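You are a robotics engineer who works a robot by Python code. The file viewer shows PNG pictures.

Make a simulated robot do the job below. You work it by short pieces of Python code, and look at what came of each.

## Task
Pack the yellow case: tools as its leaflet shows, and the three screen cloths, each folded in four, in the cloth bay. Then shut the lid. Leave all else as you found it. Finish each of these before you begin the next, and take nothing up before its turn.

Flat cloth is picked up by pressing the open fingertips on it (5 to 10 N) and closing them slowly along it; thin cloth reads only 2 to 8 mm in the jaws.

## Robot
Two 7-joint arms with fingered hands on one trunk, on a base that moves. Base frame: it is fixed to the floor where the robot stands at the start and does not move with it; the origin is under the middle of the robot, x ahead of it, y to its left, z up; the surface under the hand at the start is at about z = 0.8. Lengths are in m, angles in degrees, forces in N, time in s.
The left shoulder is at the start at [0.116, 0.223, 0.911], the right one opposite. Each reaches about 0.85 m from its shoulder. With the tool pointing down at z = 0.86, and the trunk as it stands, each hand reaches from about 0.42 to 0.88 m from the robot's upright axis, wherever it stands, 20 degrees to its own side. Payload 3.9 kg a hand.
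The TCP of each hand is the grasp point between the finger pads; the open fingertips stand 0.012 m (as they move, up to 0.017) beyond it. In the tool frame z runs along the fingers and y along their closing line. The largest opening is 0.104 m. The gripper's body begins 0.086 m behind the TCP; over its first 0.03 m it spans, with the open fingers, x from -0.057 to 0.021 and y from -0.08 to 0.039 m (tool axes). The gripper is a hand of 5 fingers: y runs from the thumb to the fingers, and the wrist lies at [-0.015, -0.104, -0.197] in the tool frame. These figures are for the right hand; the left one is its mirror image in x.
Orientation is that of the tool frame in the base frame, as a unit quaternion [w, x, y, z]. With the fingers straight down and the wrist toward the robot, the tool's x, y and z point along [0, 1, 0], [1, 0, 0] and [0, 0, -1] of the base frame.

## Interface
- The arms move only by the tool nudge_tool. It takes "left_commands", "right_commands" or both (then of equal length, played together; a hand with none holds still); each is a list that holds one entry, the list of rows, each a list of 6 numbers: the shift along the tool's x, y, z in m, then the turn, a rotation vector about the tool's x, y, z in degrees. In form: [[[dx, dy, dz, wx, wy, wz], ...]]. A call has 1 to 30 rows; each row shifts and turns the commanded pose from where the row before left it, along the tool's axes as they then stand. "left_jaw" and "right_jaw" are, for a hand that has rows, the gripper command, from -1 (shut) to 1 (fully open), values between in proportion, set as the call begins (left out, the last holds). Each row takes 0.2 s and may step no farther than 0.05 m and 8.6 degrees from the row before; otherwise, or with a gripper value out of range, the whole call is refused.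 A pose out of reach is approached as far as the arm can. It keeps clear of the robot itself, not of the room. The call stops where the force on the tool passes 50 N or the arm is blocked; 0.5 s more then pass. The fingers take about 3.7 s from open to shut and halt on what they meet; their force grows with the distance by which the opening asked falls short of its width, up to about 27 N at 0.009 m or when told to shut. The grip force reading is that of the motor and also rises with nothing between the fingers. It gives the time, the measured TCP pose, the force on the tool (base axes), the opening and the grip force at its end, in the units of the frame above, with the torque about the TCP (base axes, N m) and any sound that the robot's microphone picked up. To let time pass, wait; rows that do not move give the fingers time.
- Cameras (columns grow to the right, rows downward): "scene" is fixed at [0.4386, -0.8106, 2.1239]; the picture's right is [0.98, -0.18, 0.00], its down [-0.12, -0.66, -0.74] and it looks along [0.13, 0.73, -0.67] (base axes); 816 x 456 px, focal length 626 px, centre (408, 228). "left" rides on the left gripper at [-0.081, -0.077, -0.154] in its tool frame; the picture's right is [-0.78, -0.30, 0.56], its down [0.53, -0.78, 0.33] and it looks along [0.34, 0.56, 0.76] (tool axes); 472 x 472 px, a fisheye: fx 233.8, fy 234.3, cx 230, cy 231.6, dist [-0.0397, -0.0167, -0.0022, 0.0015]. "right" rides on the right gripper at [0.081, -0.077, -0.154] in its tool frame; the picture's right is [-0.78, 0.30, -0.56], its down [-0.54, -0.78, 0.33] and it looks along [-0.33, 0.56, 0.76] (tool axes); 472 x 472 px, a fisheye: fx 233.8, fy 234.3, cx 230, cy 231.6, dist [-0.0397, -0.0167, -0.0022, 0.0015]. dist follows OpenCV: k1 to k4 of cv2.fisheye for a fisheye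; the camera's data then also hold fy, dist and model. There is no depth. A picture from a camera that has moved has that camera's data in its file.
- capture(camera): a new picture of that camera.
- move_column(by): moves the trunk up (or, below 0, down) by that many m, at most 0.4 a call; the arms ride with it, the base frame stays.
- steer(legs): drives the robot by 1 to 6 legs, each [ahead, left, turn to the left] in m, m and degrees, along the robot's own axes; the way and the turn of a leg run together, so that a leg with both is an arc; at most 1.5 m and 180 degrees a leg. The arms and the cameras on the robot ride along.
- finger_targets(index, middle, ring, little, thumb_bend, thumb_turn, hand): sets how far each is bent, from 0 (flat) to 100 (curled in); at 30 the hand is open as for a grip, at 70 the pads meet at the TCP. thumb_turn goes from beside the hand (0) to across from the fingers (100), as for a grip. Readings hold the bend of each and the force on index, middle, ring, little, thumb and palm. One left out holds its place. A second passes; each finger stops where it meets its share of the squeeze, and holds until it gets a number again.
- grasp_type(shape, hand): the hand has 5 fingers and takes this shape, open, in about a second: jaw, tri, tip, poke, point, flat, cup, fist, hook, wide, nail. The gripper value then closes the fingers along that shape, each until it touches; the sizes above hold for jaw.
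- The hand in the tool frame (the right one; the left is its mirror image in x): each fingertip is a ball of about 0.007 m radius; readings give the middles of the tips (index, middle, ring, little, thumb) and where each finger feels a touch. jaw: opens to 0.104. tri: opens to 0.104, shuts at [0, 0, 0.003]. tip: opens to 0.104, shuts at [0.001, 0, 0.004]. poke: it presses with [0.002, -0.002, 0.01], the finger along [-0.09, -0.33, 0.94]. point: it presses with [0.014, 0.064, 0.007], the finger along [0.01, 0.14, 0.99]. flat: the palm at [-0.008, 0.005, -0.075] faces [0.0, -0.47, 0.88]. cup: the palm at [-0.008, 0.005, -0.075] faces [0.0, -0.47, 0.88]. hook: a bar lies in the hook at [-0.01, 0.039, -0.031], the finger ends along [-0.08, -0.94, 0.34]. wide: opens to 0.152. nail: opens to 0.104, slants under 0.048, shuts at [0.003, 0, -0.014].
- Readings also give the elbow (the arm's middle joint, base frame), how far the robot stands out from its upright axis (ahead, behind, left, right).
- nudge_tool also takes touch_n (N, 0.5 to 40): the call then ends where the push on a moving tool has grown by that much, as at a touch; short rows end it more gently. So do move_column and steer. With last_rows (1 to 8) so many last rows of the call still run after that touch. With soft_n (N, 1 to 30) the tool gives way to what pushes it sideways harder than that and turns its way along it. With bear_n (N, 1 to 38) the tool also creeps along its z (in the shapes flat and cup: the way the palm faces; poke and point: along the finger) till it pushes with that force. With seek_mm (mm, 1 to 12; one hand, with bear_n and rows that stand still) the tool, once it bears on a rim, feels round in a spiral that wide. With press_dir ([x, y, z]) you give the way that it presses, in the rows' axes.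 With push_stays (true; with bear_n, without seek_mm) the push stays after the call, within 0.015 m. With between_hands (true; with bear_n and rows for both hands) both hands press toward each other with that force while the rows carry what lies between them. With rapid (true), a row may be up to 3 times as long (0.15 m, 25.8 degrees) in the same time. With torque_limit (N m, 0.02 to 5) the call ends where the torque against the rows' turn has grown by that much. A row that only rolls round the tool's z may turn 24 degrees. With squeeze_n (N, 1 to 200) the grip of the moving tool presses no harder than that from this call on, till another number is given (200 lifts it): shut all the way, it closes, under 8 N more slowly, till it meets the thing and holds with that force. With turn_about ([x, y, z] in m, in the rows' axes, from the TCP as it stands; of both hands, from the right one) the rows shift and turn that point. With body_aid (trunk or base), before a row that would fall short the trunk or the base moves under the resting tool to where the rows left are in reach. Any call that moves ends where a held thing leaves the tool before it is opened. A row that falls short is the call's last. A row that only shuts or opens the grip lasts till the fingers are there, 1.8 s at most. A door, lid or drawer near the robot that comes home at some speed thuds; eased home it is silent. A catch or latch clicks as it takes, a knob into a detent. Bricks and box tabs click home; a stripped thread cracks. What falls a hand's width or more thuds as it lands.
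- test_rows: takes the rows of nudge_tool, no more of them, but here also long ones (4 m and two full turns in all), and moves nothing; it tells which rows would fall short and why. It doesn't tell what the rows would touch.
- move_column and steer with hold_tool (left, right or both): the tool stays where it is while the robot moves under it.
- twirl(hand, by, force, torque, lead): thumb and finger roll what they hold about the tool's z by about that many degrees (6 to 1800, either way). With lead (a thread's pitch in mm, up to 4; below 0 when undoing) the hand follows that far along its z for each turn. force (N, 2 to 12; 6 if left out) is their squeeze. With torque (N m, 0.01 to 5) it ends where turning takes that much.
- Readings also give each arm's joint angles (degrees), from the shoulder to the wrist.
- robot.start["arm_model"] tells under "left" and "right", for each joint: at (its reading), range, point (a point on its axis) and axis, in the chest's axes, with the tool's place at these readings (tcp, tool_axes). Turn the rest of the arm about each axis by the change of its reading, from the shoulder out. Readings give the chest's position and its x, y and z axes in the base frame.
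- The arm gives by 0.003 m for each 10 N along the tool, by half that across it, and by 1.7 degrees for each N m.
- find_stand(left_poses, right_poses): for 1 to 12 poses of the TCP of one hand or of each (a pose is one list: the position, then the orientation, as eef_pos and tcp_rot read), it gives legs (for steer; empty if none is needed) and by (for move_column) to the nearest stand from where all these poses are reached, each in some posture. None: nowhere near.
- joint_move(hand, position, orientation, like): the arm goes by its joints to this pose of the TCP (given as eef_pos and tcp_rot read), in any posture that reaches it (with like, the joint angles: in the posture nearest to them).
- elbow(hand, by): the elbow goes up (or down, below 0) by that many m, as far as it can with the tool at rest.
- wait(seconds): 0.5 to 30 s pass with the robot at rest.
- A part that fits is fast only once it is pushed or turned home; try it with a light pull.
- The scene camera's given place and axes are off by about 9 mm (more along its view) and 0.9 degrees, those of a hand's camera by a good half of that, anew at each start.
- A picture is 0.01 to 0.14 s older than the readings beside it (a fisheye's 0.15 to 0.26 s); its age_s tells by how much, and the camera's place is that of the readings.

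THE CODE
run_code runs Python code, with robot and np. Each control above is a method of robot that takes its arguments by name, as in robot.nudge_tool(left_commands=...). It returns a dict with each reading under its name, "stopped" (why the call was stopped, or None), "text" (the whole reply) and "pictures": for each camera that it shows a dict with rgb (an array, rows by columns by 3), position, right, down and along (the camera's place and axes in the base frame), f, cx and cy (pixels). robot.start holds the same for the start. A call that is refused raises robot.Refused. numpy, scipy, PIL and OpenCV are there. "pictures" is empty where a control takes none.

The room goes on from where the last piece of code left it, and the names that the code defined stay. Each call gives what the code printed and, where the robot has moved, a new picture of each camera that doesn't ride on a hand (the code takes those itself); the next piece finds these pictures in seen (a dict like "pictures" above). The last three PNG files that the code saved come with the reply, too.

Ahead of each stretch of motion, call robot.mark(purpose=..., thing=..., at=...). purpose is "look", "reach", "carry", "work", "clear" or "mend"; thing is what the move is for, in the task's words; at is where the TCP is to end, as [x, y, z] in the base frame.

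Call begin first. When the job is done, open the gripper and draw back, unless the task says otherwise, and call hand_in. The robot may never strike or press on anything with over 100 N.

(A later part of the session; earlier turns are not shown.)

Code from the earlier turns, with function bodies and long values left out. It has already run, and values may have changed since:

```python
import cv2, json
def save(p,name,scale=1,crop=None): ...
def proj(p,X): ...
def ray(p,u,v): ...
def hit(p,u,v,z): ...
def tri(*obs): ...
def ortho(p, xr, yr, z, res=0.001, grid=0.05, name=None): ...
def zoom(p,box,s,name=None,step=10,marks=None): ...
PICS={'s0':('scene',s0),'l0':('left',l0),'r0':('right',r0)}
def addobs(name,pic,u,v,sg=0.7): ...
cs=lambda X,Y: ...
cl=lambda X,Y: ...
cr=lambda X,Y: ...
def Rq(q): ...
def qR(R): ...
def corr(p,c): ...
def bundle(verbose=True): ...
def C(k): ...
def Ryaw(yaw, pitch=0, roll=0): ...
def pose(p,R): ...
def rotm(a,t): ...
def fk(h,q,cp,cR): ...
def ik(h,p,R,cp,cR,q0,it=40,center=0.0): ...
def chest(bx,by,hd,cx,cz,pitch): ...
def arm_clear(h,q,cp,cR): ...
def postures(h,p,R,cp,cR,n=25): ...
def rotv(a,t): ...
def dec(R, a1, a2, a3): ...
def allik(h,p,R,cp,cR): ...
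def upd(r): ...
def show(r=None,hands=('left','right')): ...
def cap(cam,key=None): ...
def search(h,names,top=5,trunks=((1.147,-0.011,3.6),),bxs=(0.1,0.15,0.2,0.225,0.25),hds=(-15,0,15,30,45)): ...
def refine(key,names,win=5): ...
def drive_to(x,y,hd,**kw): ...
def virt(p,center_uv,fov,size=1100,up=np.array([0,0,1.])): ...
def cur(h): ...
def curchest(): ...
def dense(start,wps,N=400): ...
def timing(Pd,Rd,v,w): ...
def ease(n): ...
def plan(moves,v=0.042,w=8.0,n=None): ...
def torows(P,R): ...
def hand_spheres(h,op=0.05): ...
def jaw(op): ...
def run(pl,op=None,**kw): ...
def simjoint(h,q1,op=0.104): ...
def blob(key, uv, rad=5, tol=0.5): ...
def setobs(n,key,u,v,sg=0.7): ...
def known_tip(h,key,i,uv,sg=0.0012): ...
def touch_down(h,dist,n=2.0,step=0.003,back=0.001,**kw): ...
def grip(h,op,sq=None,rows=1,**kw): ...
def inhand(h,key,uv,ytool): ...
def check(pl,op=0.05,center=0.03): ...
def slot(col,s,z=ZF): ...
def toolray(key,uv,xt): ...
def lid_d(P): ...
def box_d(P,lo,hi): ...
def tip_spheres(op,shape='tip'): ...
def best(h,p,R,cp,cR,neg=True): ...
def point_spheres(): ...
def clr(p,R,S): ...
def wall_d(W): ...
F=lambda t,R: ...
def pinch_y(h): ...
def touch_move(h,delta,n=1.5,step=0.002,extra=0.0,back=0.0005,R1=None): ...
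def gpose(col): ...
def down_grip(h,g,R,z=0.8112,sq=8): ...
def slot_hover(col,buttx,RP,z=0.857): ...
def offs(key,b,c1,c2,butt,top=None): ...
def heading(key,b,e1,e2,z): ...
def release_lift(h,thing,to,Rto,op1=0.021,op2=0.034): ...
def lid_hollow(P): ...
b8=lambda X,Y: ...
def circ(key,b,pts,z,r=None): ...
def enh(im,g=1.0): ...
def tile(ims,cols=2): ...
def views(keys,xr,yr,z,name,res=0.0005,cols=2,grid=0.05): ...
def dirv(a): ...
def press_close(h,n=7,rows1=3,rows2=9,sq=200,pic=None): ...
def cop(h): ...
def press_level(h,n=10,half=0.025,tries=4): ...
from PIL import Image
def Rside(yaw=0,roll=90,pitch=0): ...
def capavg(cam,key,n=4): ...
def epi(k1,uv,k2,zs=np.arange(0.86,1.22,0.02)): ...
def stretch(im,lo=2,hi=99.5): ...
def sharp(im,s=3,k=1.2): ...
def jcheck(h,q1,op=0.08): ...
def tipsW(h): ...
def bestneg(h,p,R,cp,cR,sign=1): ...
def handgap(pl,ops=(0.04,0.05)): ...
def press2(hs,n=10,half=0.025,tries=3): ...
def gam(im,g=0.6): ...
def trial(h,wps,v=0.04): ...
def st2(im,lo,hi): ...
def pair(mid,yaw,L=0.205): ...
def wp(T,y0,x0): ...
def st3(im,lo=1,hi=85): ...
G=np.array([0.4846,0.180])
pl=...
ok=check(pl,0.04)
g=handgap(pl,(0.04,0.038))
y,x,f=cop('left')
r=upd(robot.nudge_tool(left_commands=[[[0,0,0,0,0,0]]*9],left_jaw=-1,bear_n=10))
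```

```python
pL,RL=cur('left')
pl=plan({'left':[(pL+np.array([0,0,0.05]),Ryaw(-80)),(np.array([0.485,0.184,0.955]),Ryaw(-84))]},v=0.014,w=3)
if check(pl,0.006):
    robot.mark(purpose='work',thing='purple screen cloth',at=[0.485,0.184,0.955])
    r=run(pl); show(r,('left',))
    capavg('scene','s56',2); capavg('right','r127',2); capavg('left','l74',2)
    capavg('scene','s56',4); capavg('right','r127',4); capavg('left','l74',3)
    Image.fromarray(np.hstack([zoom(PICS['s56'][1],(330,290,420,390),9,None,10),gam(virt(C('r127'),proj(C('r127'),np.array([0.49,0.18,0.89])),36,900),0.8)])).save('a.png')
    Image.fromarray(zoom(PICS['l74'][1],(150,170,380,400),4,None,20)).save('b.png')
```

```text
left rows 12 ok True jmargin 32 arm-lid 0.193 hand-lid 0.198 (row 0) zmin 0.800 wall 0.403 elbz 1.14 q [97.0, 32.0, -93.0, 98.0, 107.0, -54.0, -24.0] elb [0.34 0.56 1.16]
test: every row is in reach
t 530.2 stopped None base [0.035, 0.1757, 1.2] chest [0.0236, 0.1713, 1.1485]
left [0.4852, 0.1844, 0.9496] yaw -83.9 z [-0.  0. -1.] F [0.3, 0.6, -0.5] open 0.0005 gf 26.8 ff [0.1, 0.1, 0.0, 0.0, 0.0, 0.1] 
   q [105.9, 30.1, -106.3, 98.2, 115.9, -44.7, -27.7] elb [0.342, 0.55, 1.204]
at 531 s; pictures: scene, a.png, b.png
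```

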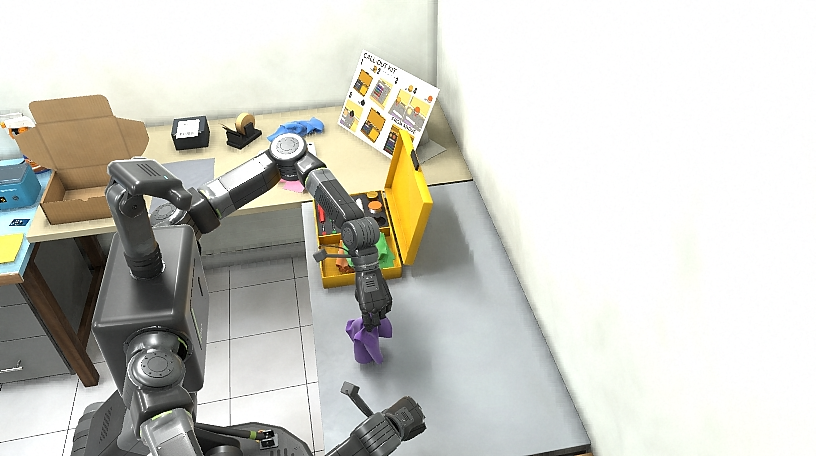

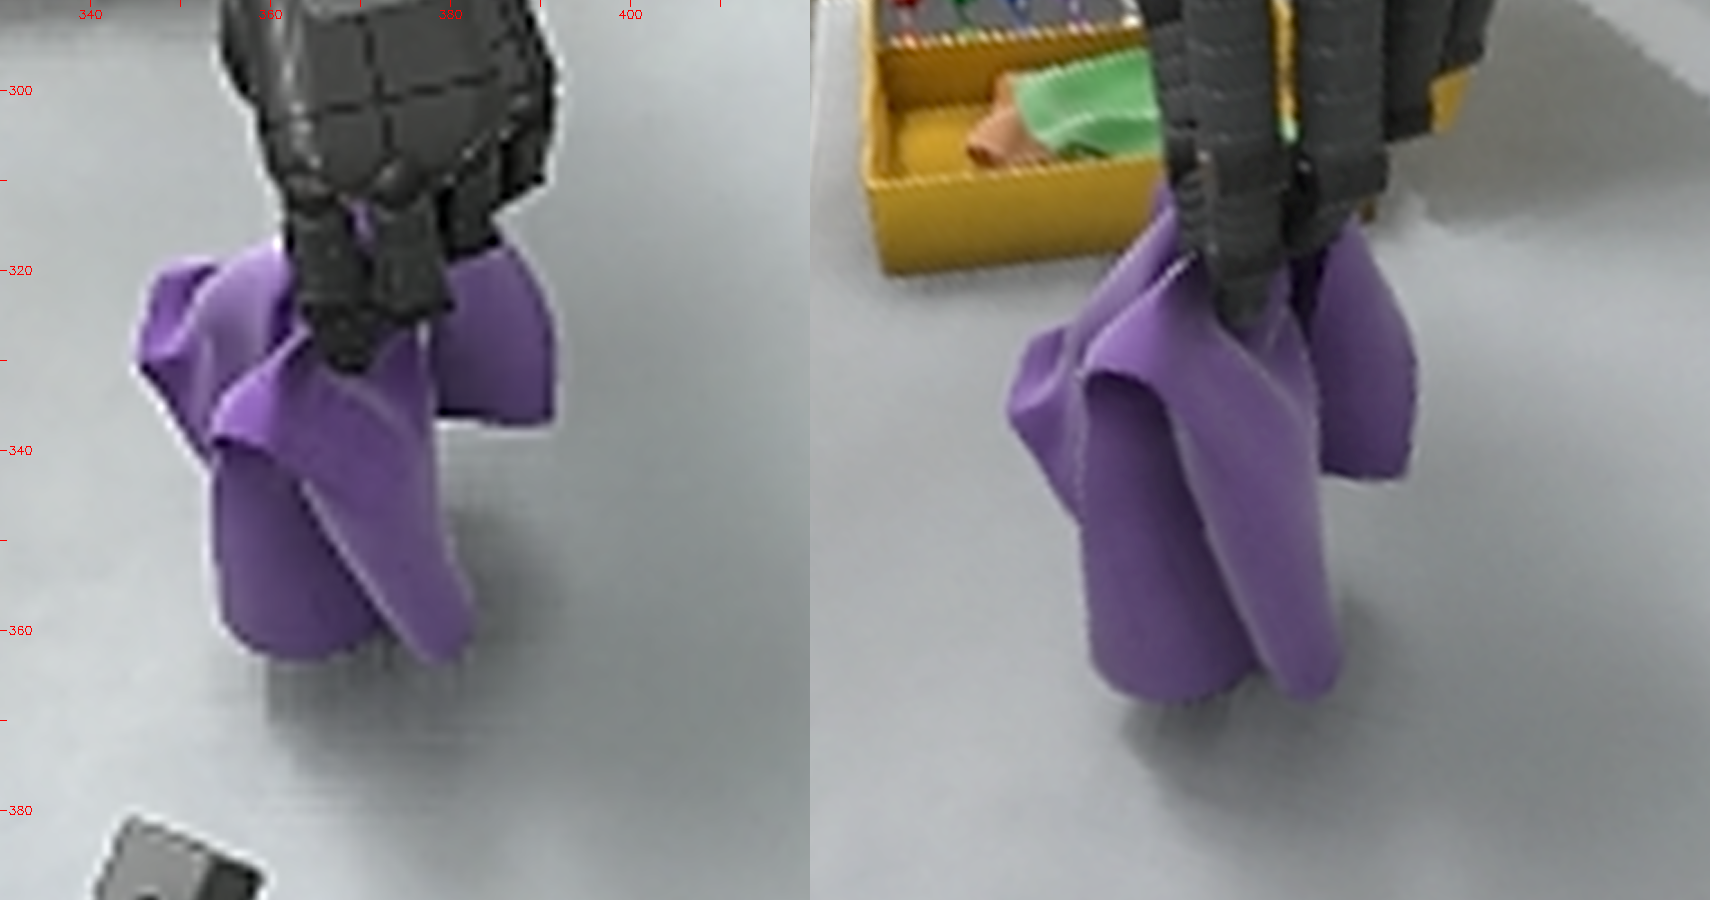

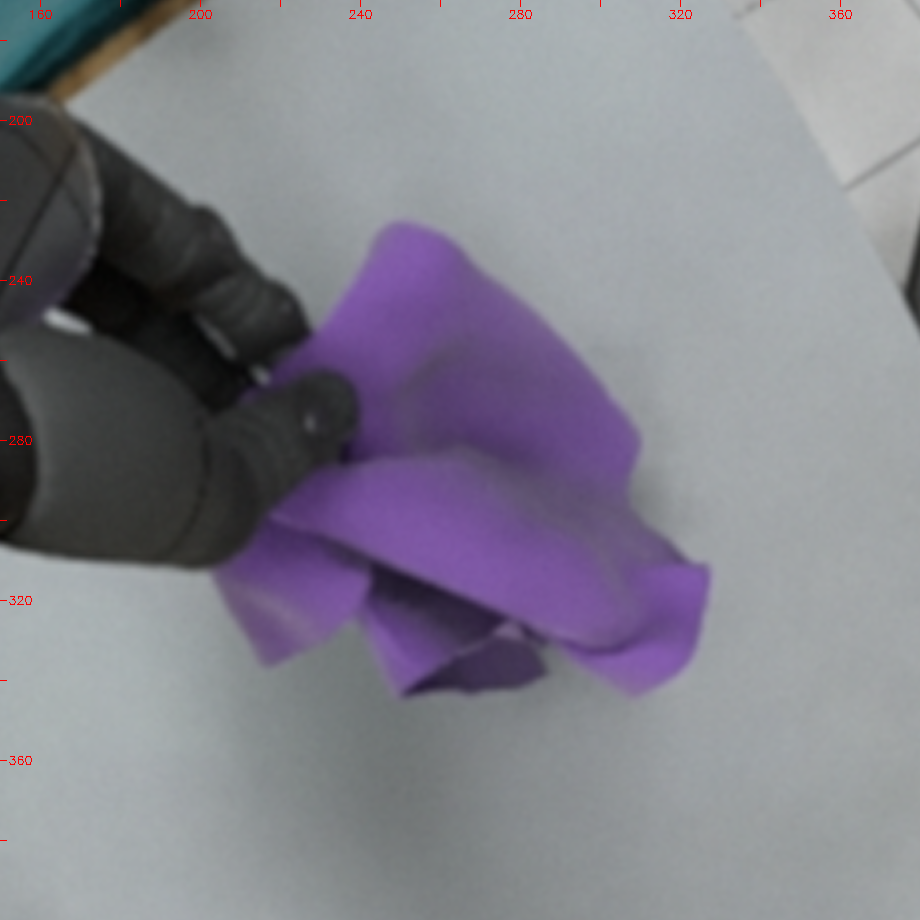

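```python
capavg('scene','s56',8); capavg('right','r127',8); capavg('left','l74',8)
print(C('l74')['position'],C('r127')['position'])
A=zoom(PICS['s56'][1],(335,305,400,375),13,None,10)
u,v=proj(C('r127'),np.array([0.49,0.19,0.88])); print(u,v)
B=zoom(PICS['r127'][1],(u-50,v-50,u+50,v+50),9.1,None,10)
Image.fromarray(np.hstack([gam(A[:900],0.8),gam(B[:900],0.8)])).save('a.png')
D=zoom(PICS['l74'][1],(190,215,340,355),9,None,10); Image.fromarray(gam(D,0.8)).save('b.png')
```

```text
[0.39030564 0.25223661 1.10917921] [ 0.43019316 -0.10141433  1.10175185]
104.2530913443868 156.44217105178552
at 531 s; pictures: a.png, b.png
```

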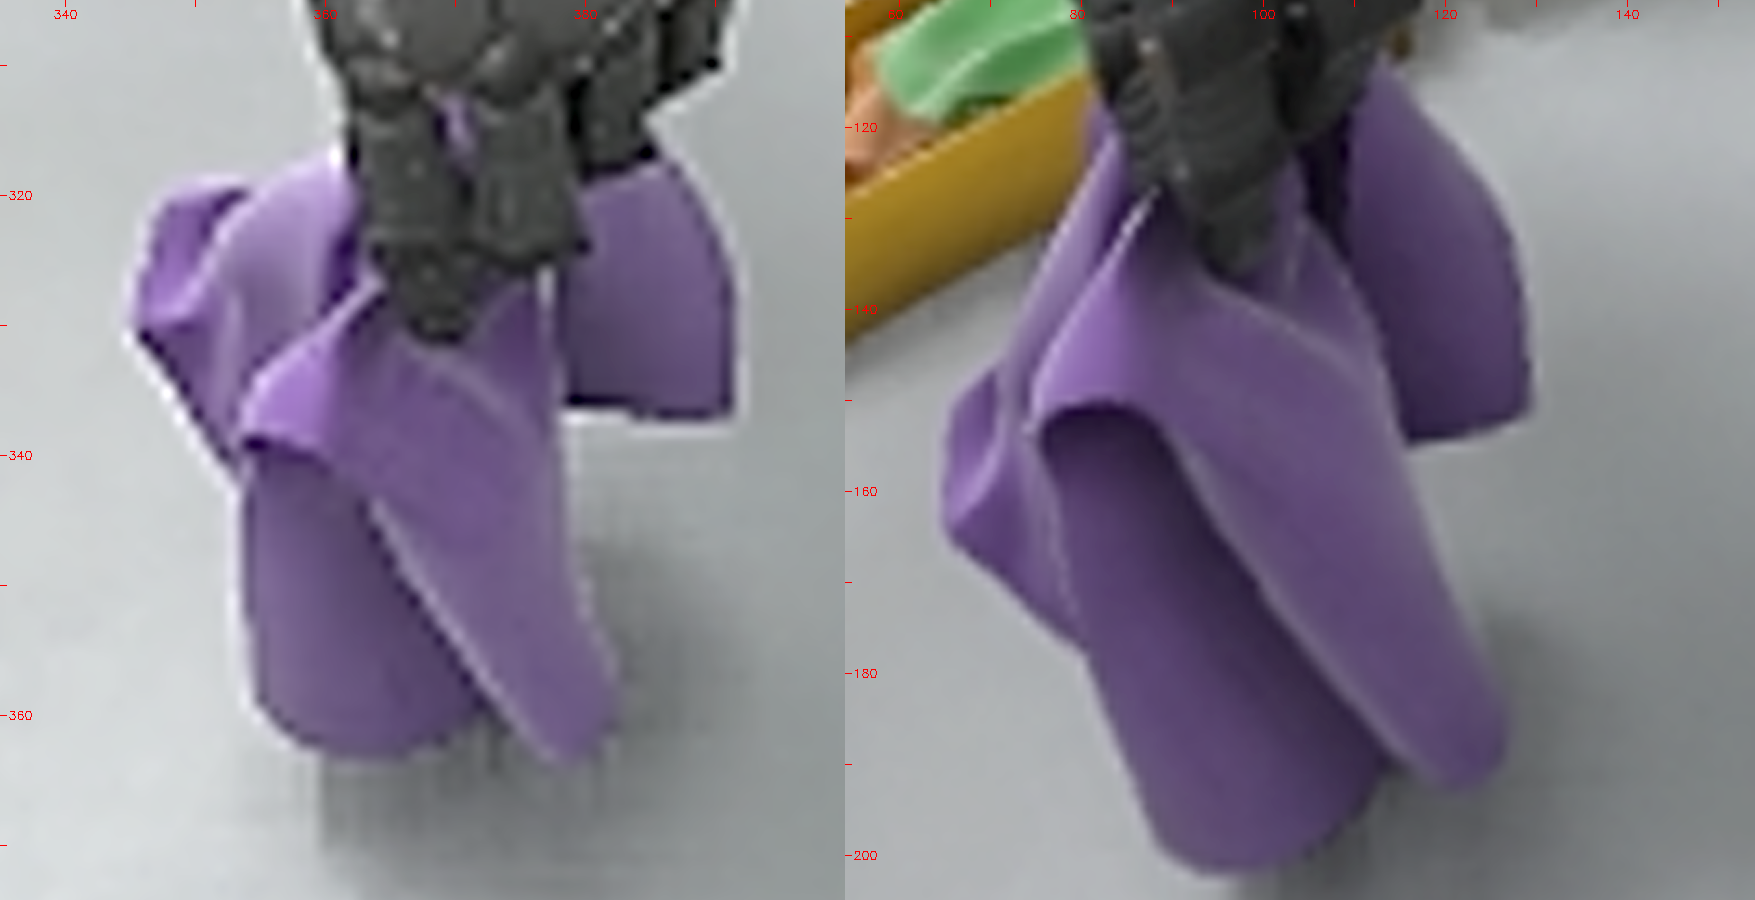

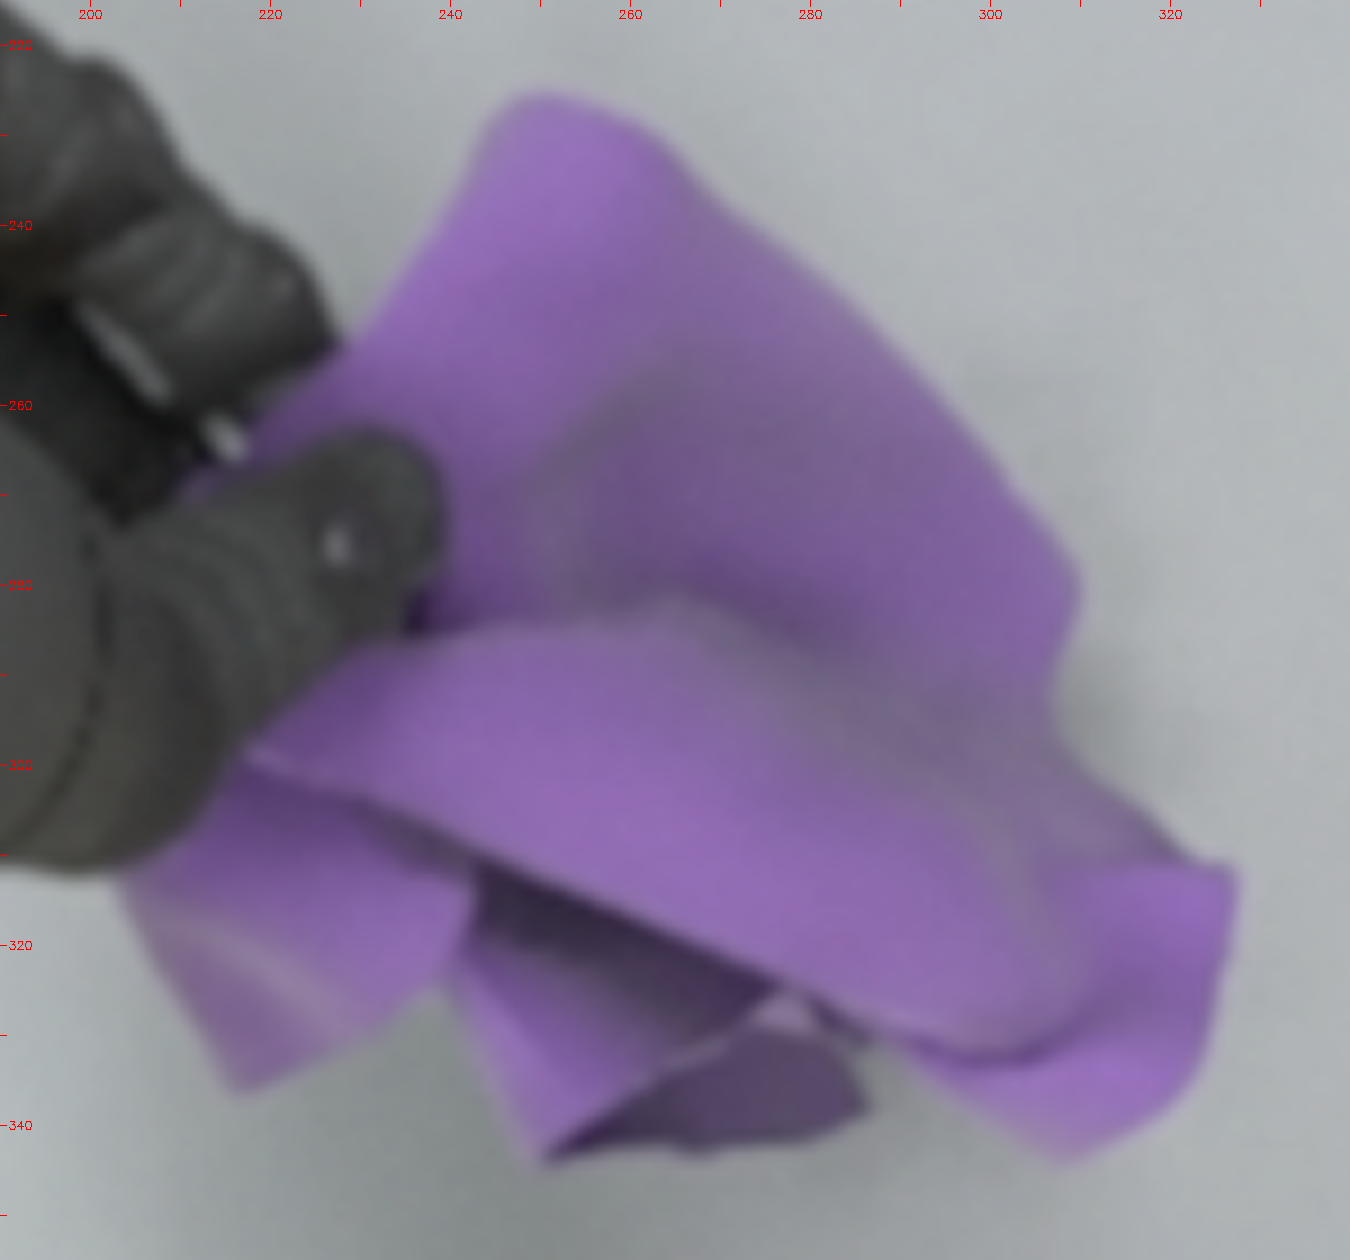

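```python
pin=cur('left')[0]
for nm,o in dict(lobeA=[('s56',363,363.5),('r127',97,202)],lobeAl=[('s56',355,360),('r127',88,198),('l74',310,280)],lobeB=[('s56',379,364),('r127',123,192)],loop=[('s56',354,338),('r127',75,152),('l74',255,227)],wing=[('s56',391.5,337),('r127',129.5,151),('l74',216,337)],wing2=[('s56',391.5,337),('r127',129.5,151)],lw=[('s56',345,330),('r127',65,163),('l74',327,312)],lw2=[('s56',348,320),('r127',67,149),('l74',308,344)],wtop=[('s56',386,317),('r127',113,112)]).items():
    X,e=tri(*[(C(k),u,v) for k,u,v in o]); print(nm,X.round(3),np.round(e,4),'d',np.linalg.norm(X-pin).round(3))
for uv in ((250,344),(287,338),(216,337)):
    print(uv,[hit(C('l74'),*uv,z).round(3).tolist() for z in (0.803,0.83,0.86,0.89)])
```

```text
lobeA [0.457 0.172 0.812] [0.0048 0.0048] d 0.14
lobeAl [0.443 0.182 0.821] [0.0029 0.0027 0.0006] d 0.136
lobeB [0.501 0.163 0.813] [0.0013 0.0013] d 0.139
loop [0.447 0.149 0.942] [0.001  0.0023 0.0022] d 0.052
wing [0.55  0.213 0.858] [0.01   0.0117 0.0215] d 0.115
wing2 [0.542 0.213 0.849] [0.0003 0.0003] d 0.119
lw [0.427 0.234 0.876] [0.0001 0.0005 0.0004] d 0.106
lw2 [0.443 0.256 0.888] [0.0051 0.0037 0.0087] d 0.104
wtop [0.526 0.209 0.937] [0.0052 0.0052] d 0.049
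(250, 344) [[0.558, 0.236, 0.803], [0.544, 0.237, 0.83], [0.527, 0.239, 0.86], [0.511, 0.24, 0.89]]
(287, 338) [[0.501, 0.243, 0.803], [0.491, 0.244, 0.83], [0.481, 0.245, 0.86], [0.47, 0.246, 0.89]]
(216, 337) [[0.615, 0.211, 0.803], [0.596, 0.215, 0.83], [0.573, 0.219, 0.86], [0.551, 0.223, 0.89]]
at 531 s; pictures: none, as the robot has not moved
```

```python
wl=[(np.array([0.482,0.215,0.936]),Ryaw(-86)),(np.array([0.479,0.26,0.915]),Ryaw(-88)),(np.array([0.476,0.31,0.893]),Ryaw(-90)),(np.array([0.475,0.365,0.876]),Ryaw(-90,-3))]
pl=plan({'left':wl},v=0.015,w=3)
if check(pl,0.003):
    robot.mark(purpose='carry',thing='purple screen cloth',at=[0.475,0.602,0.868])
    r=run(pl); show(r,('left',))
    capavg('scene','s57',4); capavg('right','r128',4); capavg('left','l75',4)
    Image.fromarray(np.hstack([zoom(PICS['s57'][1],(315,265,405,365),9,None,10),gam(virt(C('r128'),proj(C('r128'),np.array([0.475,0.32,0.83])),26,900),0.8)])).save('a.png')
    Image.fromarray(gam(zoom(PICS['l75'][1],(150,150,380,380),4.5,None,20),0.8)).save('b.png')
```

```text
left rows 15 ok True jmargin 42 arm-lid 0.124 hand-lid 0.124 (row 15) zmin 0.864 wall 0.405 elbz 1.10 q [80.0, 56.0, -86.0, 97.0, 117.0, -61.0, -61.0] elb [0.24 0.66 1.1 ]
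test: every row is in reach
t 534.3 stopped None base [0.035, 0.1757, 1.2] chest [0.0234, 0.1725, 1.1476]
left [0.4754, 0.3652, 0.8755] yaw -90.3 z [-0.   -0.05 -1.  ] F [-0.1, -0.1, -0.5] open 0.0005 gf 27.3 ff [0.1, 0.0, 0.1, 0.0, 0.0, 0.1] 
   q [92.3, 55.2, -102.3, 97.2, 124.3, -54.4, -65.0] elb [0.255, 0.658, 1.137]
at 534 s; pictures: scene, a.png, b.png
```

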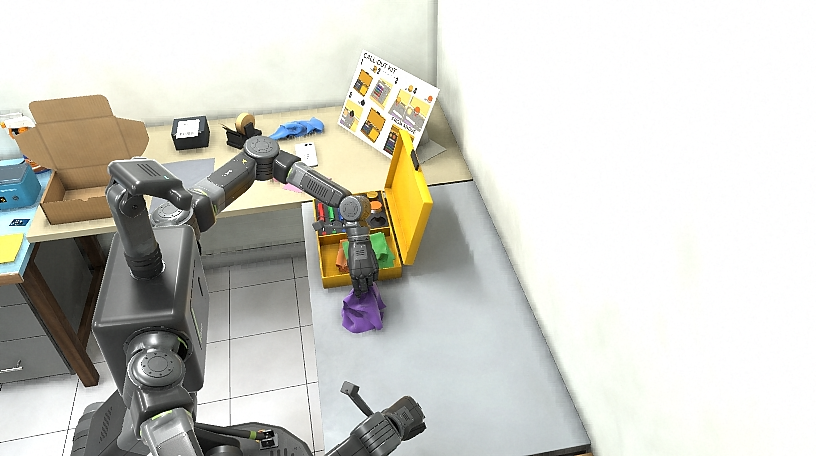

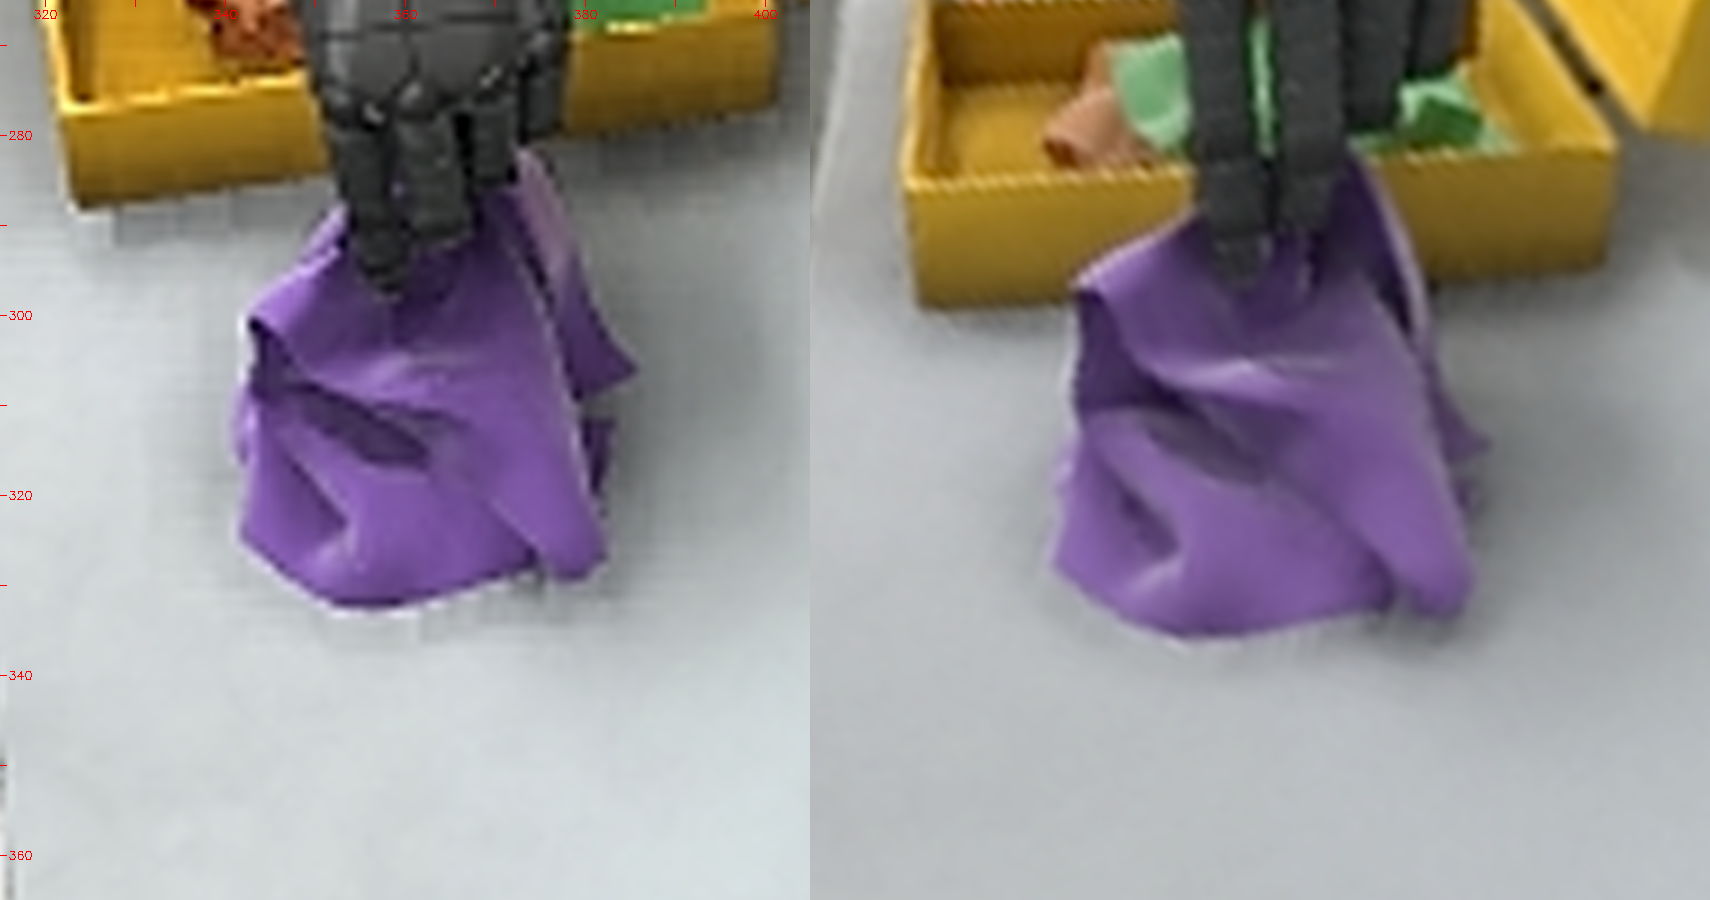

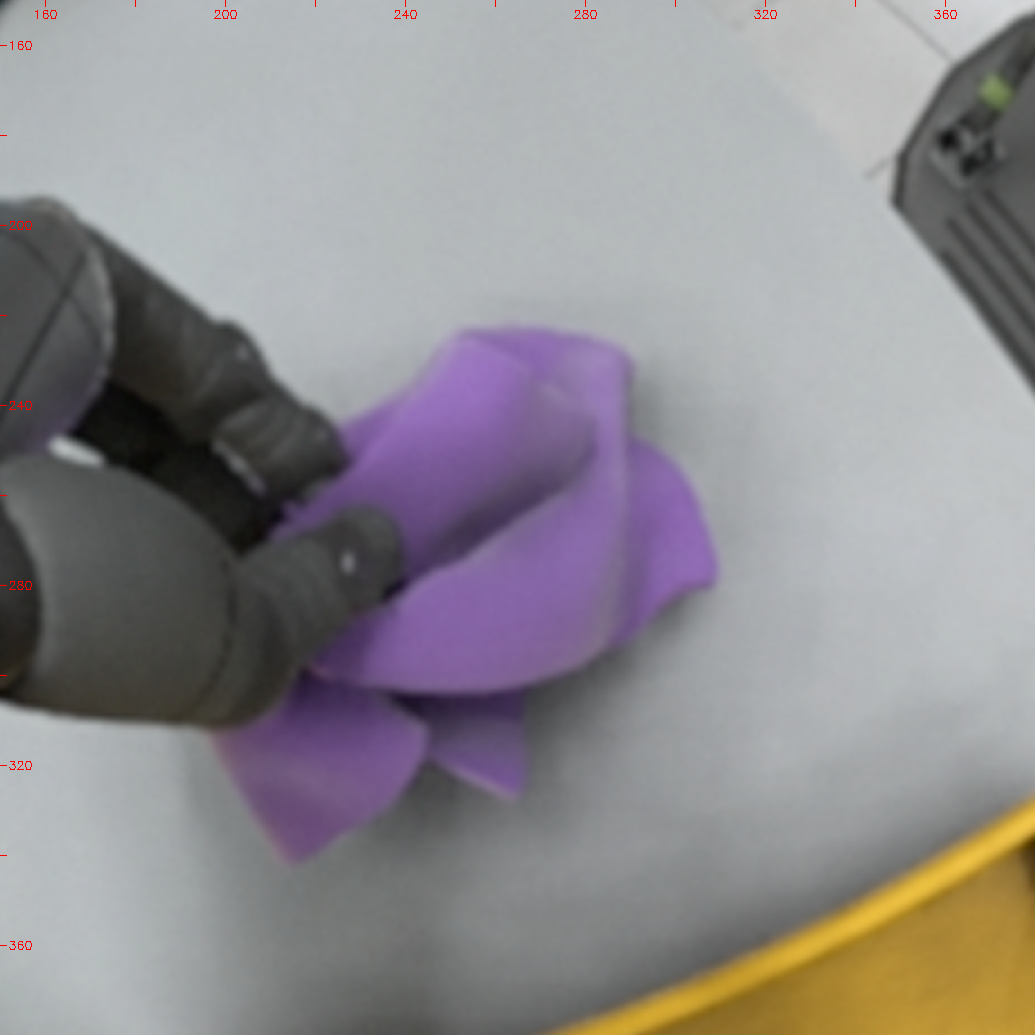

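```python
capavg('scene','s57',8); capavg('right','r128',8); capavg('left','l75',8)
u,v=proj(C('r128'),np.array([0.48,0.34,0.83])); print(u,v)
A=zoom(PICS['s57'][1],(335,275,395,340),14,None,10)
B=zoom(PICS['r128'][1],(u-35,v-35,u+35,v+35),13,None,10)
Image.fromarray(np.hstack([gam(A[:900],0.8),gam(B[:900],0.8)])).save('a.png')
pin=cur('left')[0]
X,e=tri((C('s57'),385.5,306),(C('l75'),216,342)); print(X.round(3),e,np.linalg.norm(X-pin),proj(C('r128'),X))
for uv in ((265,328),(309,279),(244,315)):
    print(uv,[hit(C('l75'),*uv,z).round(3).tolist() for z in (0.803,0.82,0.84)])
```

```text
82.90156616970503 142.6634977850219
[0.557 0.387 0.784] [0.012066879343907525, 0.012066879343907743] 0.12418933491275269 [110.02485758 135.58853977]
(265, 328) [[0.49, 0.403, 0.803], [0.482, 0.407, 0.82], [0.473, 0.411, 0.84]]
(309, 279) [[0.425, 0.378, 0.803], [0.422, 0.383, 0.82], [0.419, 0.39, 0.84]]
(244, 315) [[0.508, 0.379, 0.803], [0.499, 0.384, 0.82], [0.489, 0.39, 0.84]]
at 534 s; pictures: a.png
```

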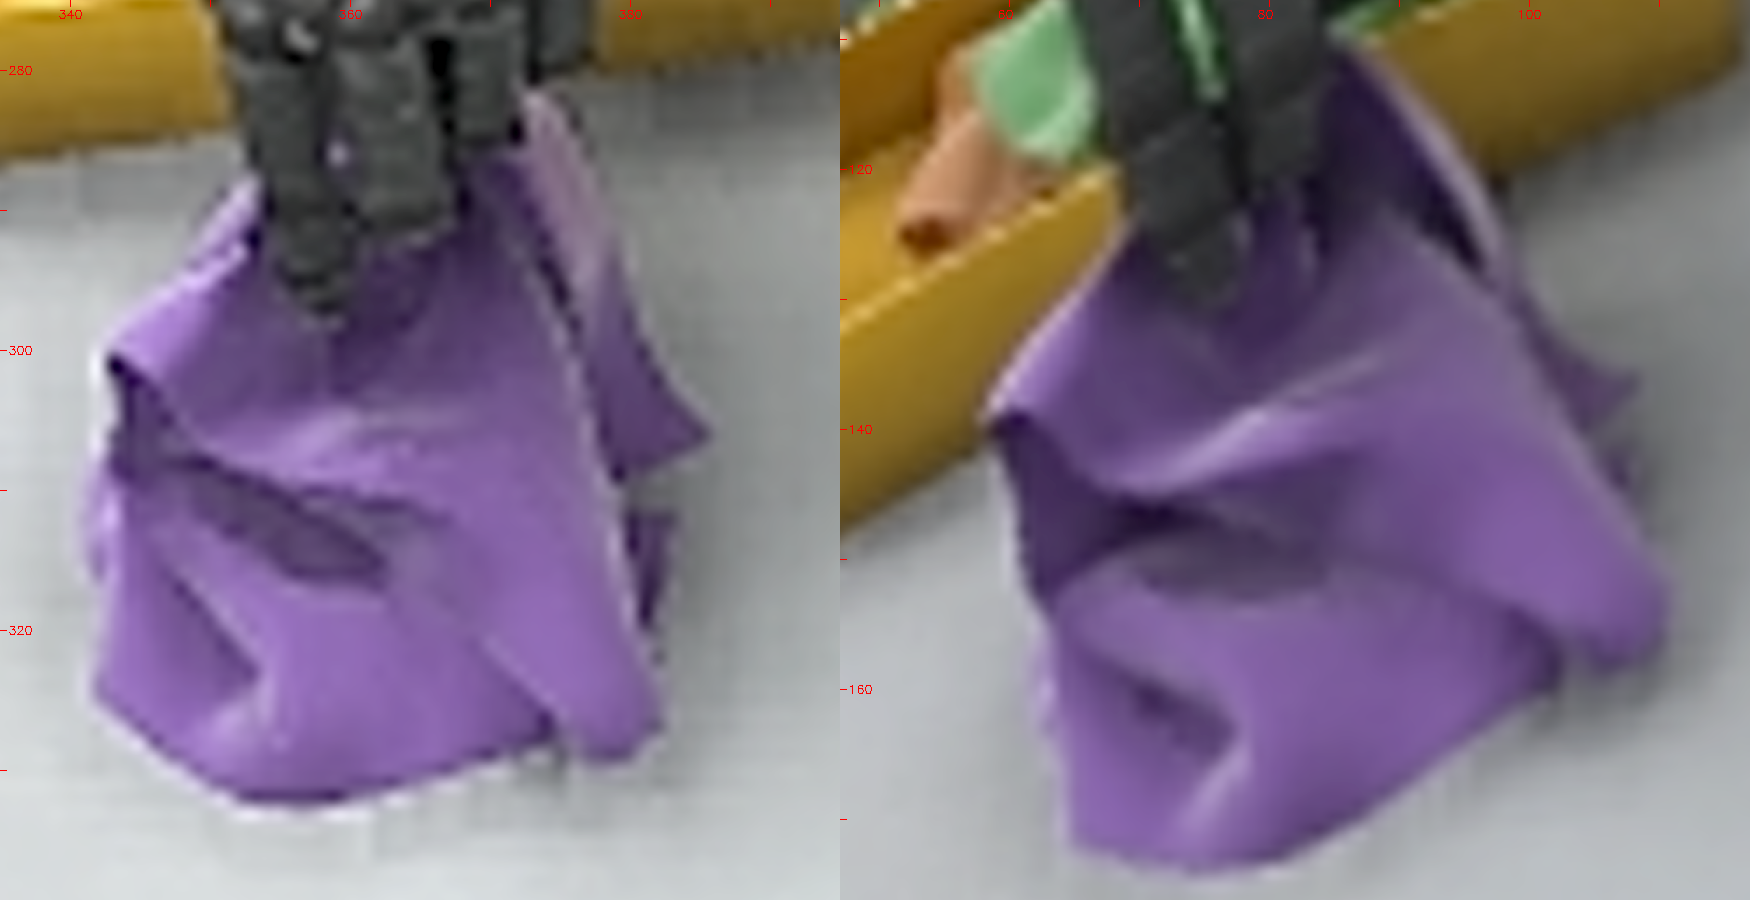

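```python
cp,cR=curchest()
for psi in (-125,-140,-155):
    wl=[(np.array([0.478,0.345,0.96]),Ryaw(-90+(psi+90)*0.35)),(np.array([0.485,0.30,1.02]),Ryaw(-90+(psi+90)*0.75)),(np.array([0.49,0.27,1.04]),Ryaw(psi))]
    for wr in ([(np.array([0.57,0.09,0.94]),Ryaw(25,0,68))],):
        pl=plan({'left':wl,'right':wr},v=0.025,w=5)
        print(psi,check(pl,0.03),handgap(pl,(0,0.035)).min().round(3))
for p,R in (([0.54,0.22,0.94],Ryaw(25,0,75)),([0.54,0.22,0.94],Ryaw(45,0,75)),([0.54,0.22,0.94],Ryaw(60,0,70))):
    ok,m,q=trial('right',[(np.array([0.57,0.09,0.94]),Ryaw(25,0,68)),(np.array(p),R)]); print(p,ok,round(m),q.round())
```

```text
left rows 11 ok True jmargin 22 arm-lid 0.123 hand-lid 0.123 (row 0) zmin 0.862 wall 0.340 elbz 1.13 q [99.0, 31.0, -82.0, 78.0, 129.0, -93.0, -74.0] elb [0.34 0.55 1.18]
right rows 11 ok True jmargin 35 arm-lid 0.468 hand-lid 0.354 (row 11) zmin 0.893 wall 0.304 elbz 1.00 q [57.0, 42.0, -56.0, 78.0, 129.0, -50.0, 3.0] elb [ 0.28 -0.26  1.  ]
test: every row is in reach
-125 True 0.166
left rows 12 ok True jmargin 12 arm-lid 0.123 hand-lid 0.123 (row 0) zmin 0.862 wall 0.323 elbz 1.13 q [99.0, 25.0, -81.0, 71.0, 129.0, -103.0, -87.0] elb [0.36 0.52 1.18]
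right rows 12 ok True jmargin 36 arm-lid 0.468 hand-lid 0.354 (row 12) zmin 0.893 wall 0.304 elbz 1.00 q [56.0, 42.0, -55.0, 78.0, 128.0, -51.0, 3.0] elb [ 0.28 -0.26  1.  ]
test: every row is in reach
-140 True 0.164
left rows 15 ok True jmargin 3 arm-lid 0.120 hand-lid 0.119 (row 4) zmin 0.862 wall 0.311 elbz 1.13 q [98.0, 20.0, -80.0, 66.0, 127.0, -112.0, -99.0] elb [0.37 0.5  1.18]
right rows 15 ok True jmargin 37 arm-lid 0.468 hand-lid 0.354 (row 15) zmin 0.893 wall 0.304 elbz 1.00 q [55.0, 42.0, -54.0, 78.0, 127.0, -51.0, 4.0] elb [ 0.28 -0.25  1.  ]
test: every row is in reach
-155 True 0.166
[0.54, 0.22, 0.94] True 41 [ 55.  32. -61.  85. 123. -35.  13.]
[0.54, 0.22, 0.94] True 33 [ 61.  20. -58.  60. 131. -65.  -4.]
[0.54, 0.22, 0.94] True 28 [ 70.   8. -59.  35. 129. -87. -16.]
at 534 s; pictures: scene
```

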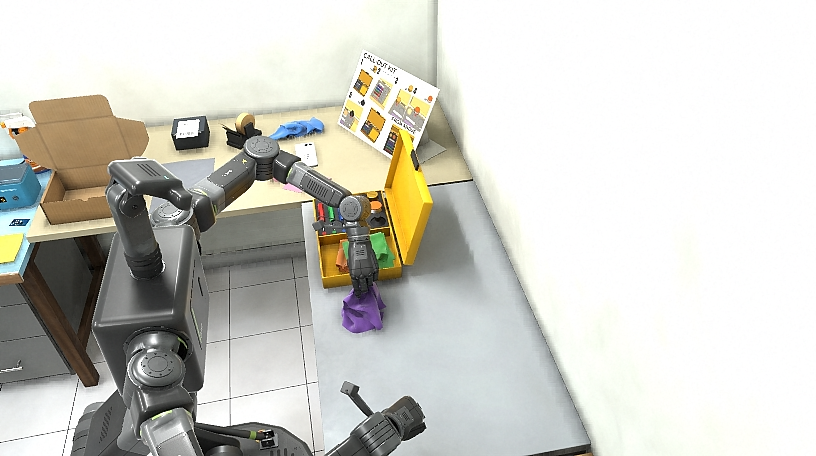

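```python
psi=-140
wl=[(np.array([0.478,0.345,0.96]),Ryaw(-90+(psi+90)*0.35)),(np.array([0.485,0.30,1.02]),Ryaw(-90+(psi+90)*0.75)),(np.array([0.49,0.27,1.04]),Ryaw(psi))]
pl=plan({'left':wl,'right':[(np.array([0.60,0.13,0.945]),Ryaw(33,0,68))]},v=0.024,w=5)
if check(pl,0.03) and handgap(pl,(0,0.035)).min()>0.05:
    robot.mark(purpose='mend',thing='purple screen cloth',at=[0.60,0.13,0.945])
    r=run(pl,{'right':0.032}); show(r)
    for i in range(2): capavg('scene','s58',3); capavg('right','r129',3); capavg('left','l76',3)
    u,v=proj(C('r129'),np.array([0.50,0.26,0.97])); u2,v2=proj(C('s58'),np.array([0.50,0.26,0.97]))
    Image.fromarray(np.hstack([gam(zoom(PICS['s58'][1],(u2-45,v2-50,u2+45,v2+50),9,None,10),0.8)[:890],gam(zoom(PICS['r129'][1],(u-100,v-100,u+100,v+100),4.5,None,10),0.7)[:890]])).save('a.png')
    Image.fromarray(gam(zoom(PICS['l76'][1],(150,170,380,400),4.5,None,10),0.8)).save('b.png')
```

```text
left rows 12 ok True jmargin 12 arm-lid 0.123 hand-lid 0.123 (row 0) zmin 0.862 wall 0.323 elbz 1.13 q [99.0, 25.0, -81.0, 71.0, 129.0, -103.0, -87.0] elb [0.36 0.52 1.18]
right rows 12 ok True jmargin 37 arm-lid 0.422 hand-lid 0.310 (row 12) zmin 0.898 wall 0.264 elbz 1.01 q [63.0, 29.0, -55.0, 59.0, 127.0, -63.0, -3.0] elb [ 0.33 -0.19  1.01]
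test: every row is in reach
t 537.2 stopped None base [0.035, 0.1757, 1.2] chest [0.0252, 0.1724, 1.1474]
left [0.4902, 0.2703, 1.0403] yaw -139.5 z [-0.01 -0.01 -1.  ] F [0.1, 0.0, -0.6] open 0.0003 gf 27.0 ff [0.1, 0.1, 0.0, 0.0, 0.0, 0.0] 
   q [105.9, 26.0, -93.7, 72.5, 137.5, -96.3, -90.4] elb [0.351, 0.528, 1.209]
right [0.6007, 0.1302, 0.9452] yaw 33.0 z [-0.5   0.78 -0.37] F [0.0, -0.4, 0.5] open 0.033 gf 0.1 ff [0.1, 0.0, 0.1, 0.0, 0.0, 0.0] 
   q [65.9, 30.7, -61.6, 60.3, 133.6, -60.1, -4.4] elb [0.332, -0.196, 1.019]
at 539 s; pictures: scene, a.png, b.png
```

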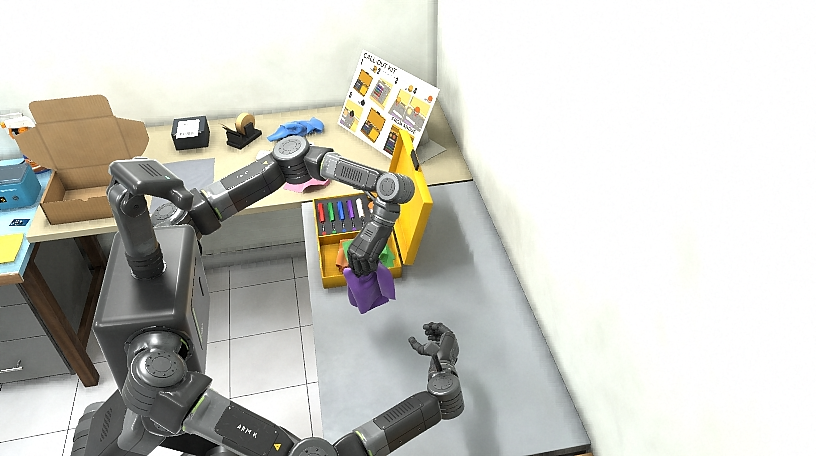

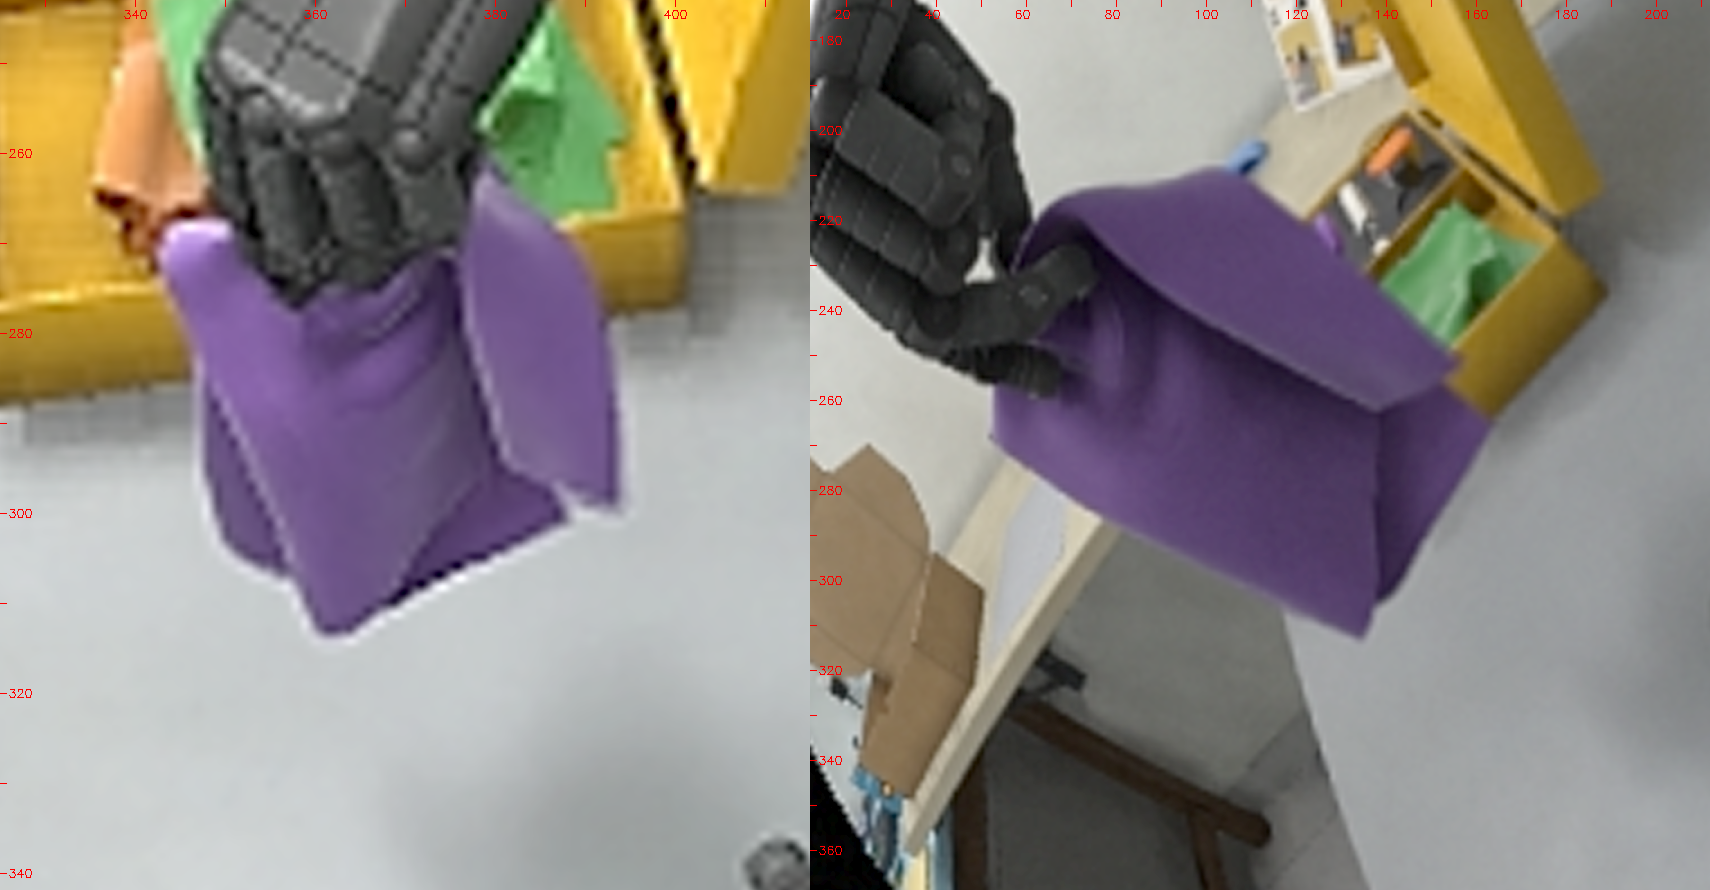

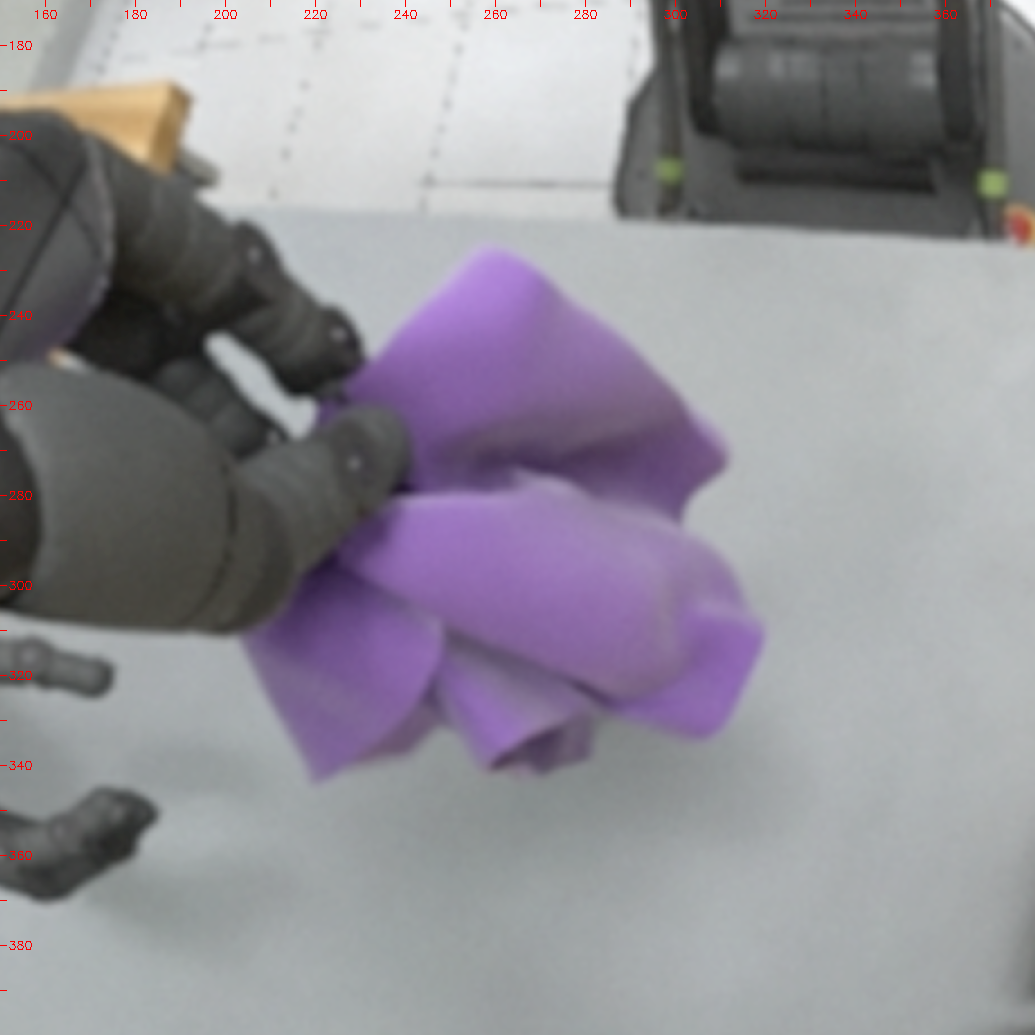

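```python
capavg('scene','s58',8); capavg('right','r129',8); capavg('left','l76',6)
pin=cur('left')[0]; print(C('r129')['position'],C('l76')['position'])
for nm,o in dict(P2=[('s58',394,299.5),('r129',157,250),('l76',221,343)],pleat=[('s58',380.5,295),('r129',138,262)],B=[('s58',388,300.5),('r129',163,265)],foldc=[('s58',362,313.5),('r129',135,313)],ptop=[('s58',377,270),('r129',75,222)],wtop=[('s58',379,262),('r129',62,218)],he=[('s58',389,271),('r129',105,209)]).items():
    X,e=tri(*[(C(k),u,v) for k,u,v in o]); print(nm,X.round(3),np.round(e,4),'d',np.linalg.norm(X-pin).round(3),'left px',proj(C('l76'),X).round())
Image.fromarray(gam(zoom(PICS['r129'][1],(45,195,185,325),10,None,10),0.55)).save('a.png')
Image.fromarray(gam(zoom(PICS['s58'][1],(365,255,405,312),20,None,5),0.7)).save('b.png')
```

```text
[ 5.97166053e-01 -7.59644764e-04  1.07918956e+00] [0.49513526 0.38885643 1.19934236]
P2 [0.563 0.234 0.961] [0.0072 0.0035 0.0066] d 0.113 left px [224. 339.]
pleat [0.527 0.274 0.945] [0.0012 0.0012] d 0.102 left px [266. 321.]
B [0.545 0.283 0.909] [0.0002 0.0002] d 0.143 left px [280. 336.]
foldc [0.474 0.248 0.913] [0.0008 0.0008] d 0.131 left px [270. 279.]
ptop [0.52  0.26  1.047] [0.0013 0.0013] d 0.032 left px [202. 306.]
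wtop [0.519 0.261 1.066] [0.0092 0.0092] d 0.04 left px [188. 304.]
he [0.551 0.273 1.026] [0.0003 0.0003] d 0.063 left px [219. 344.]
at 540 s; pictures: a.png, b.png
```

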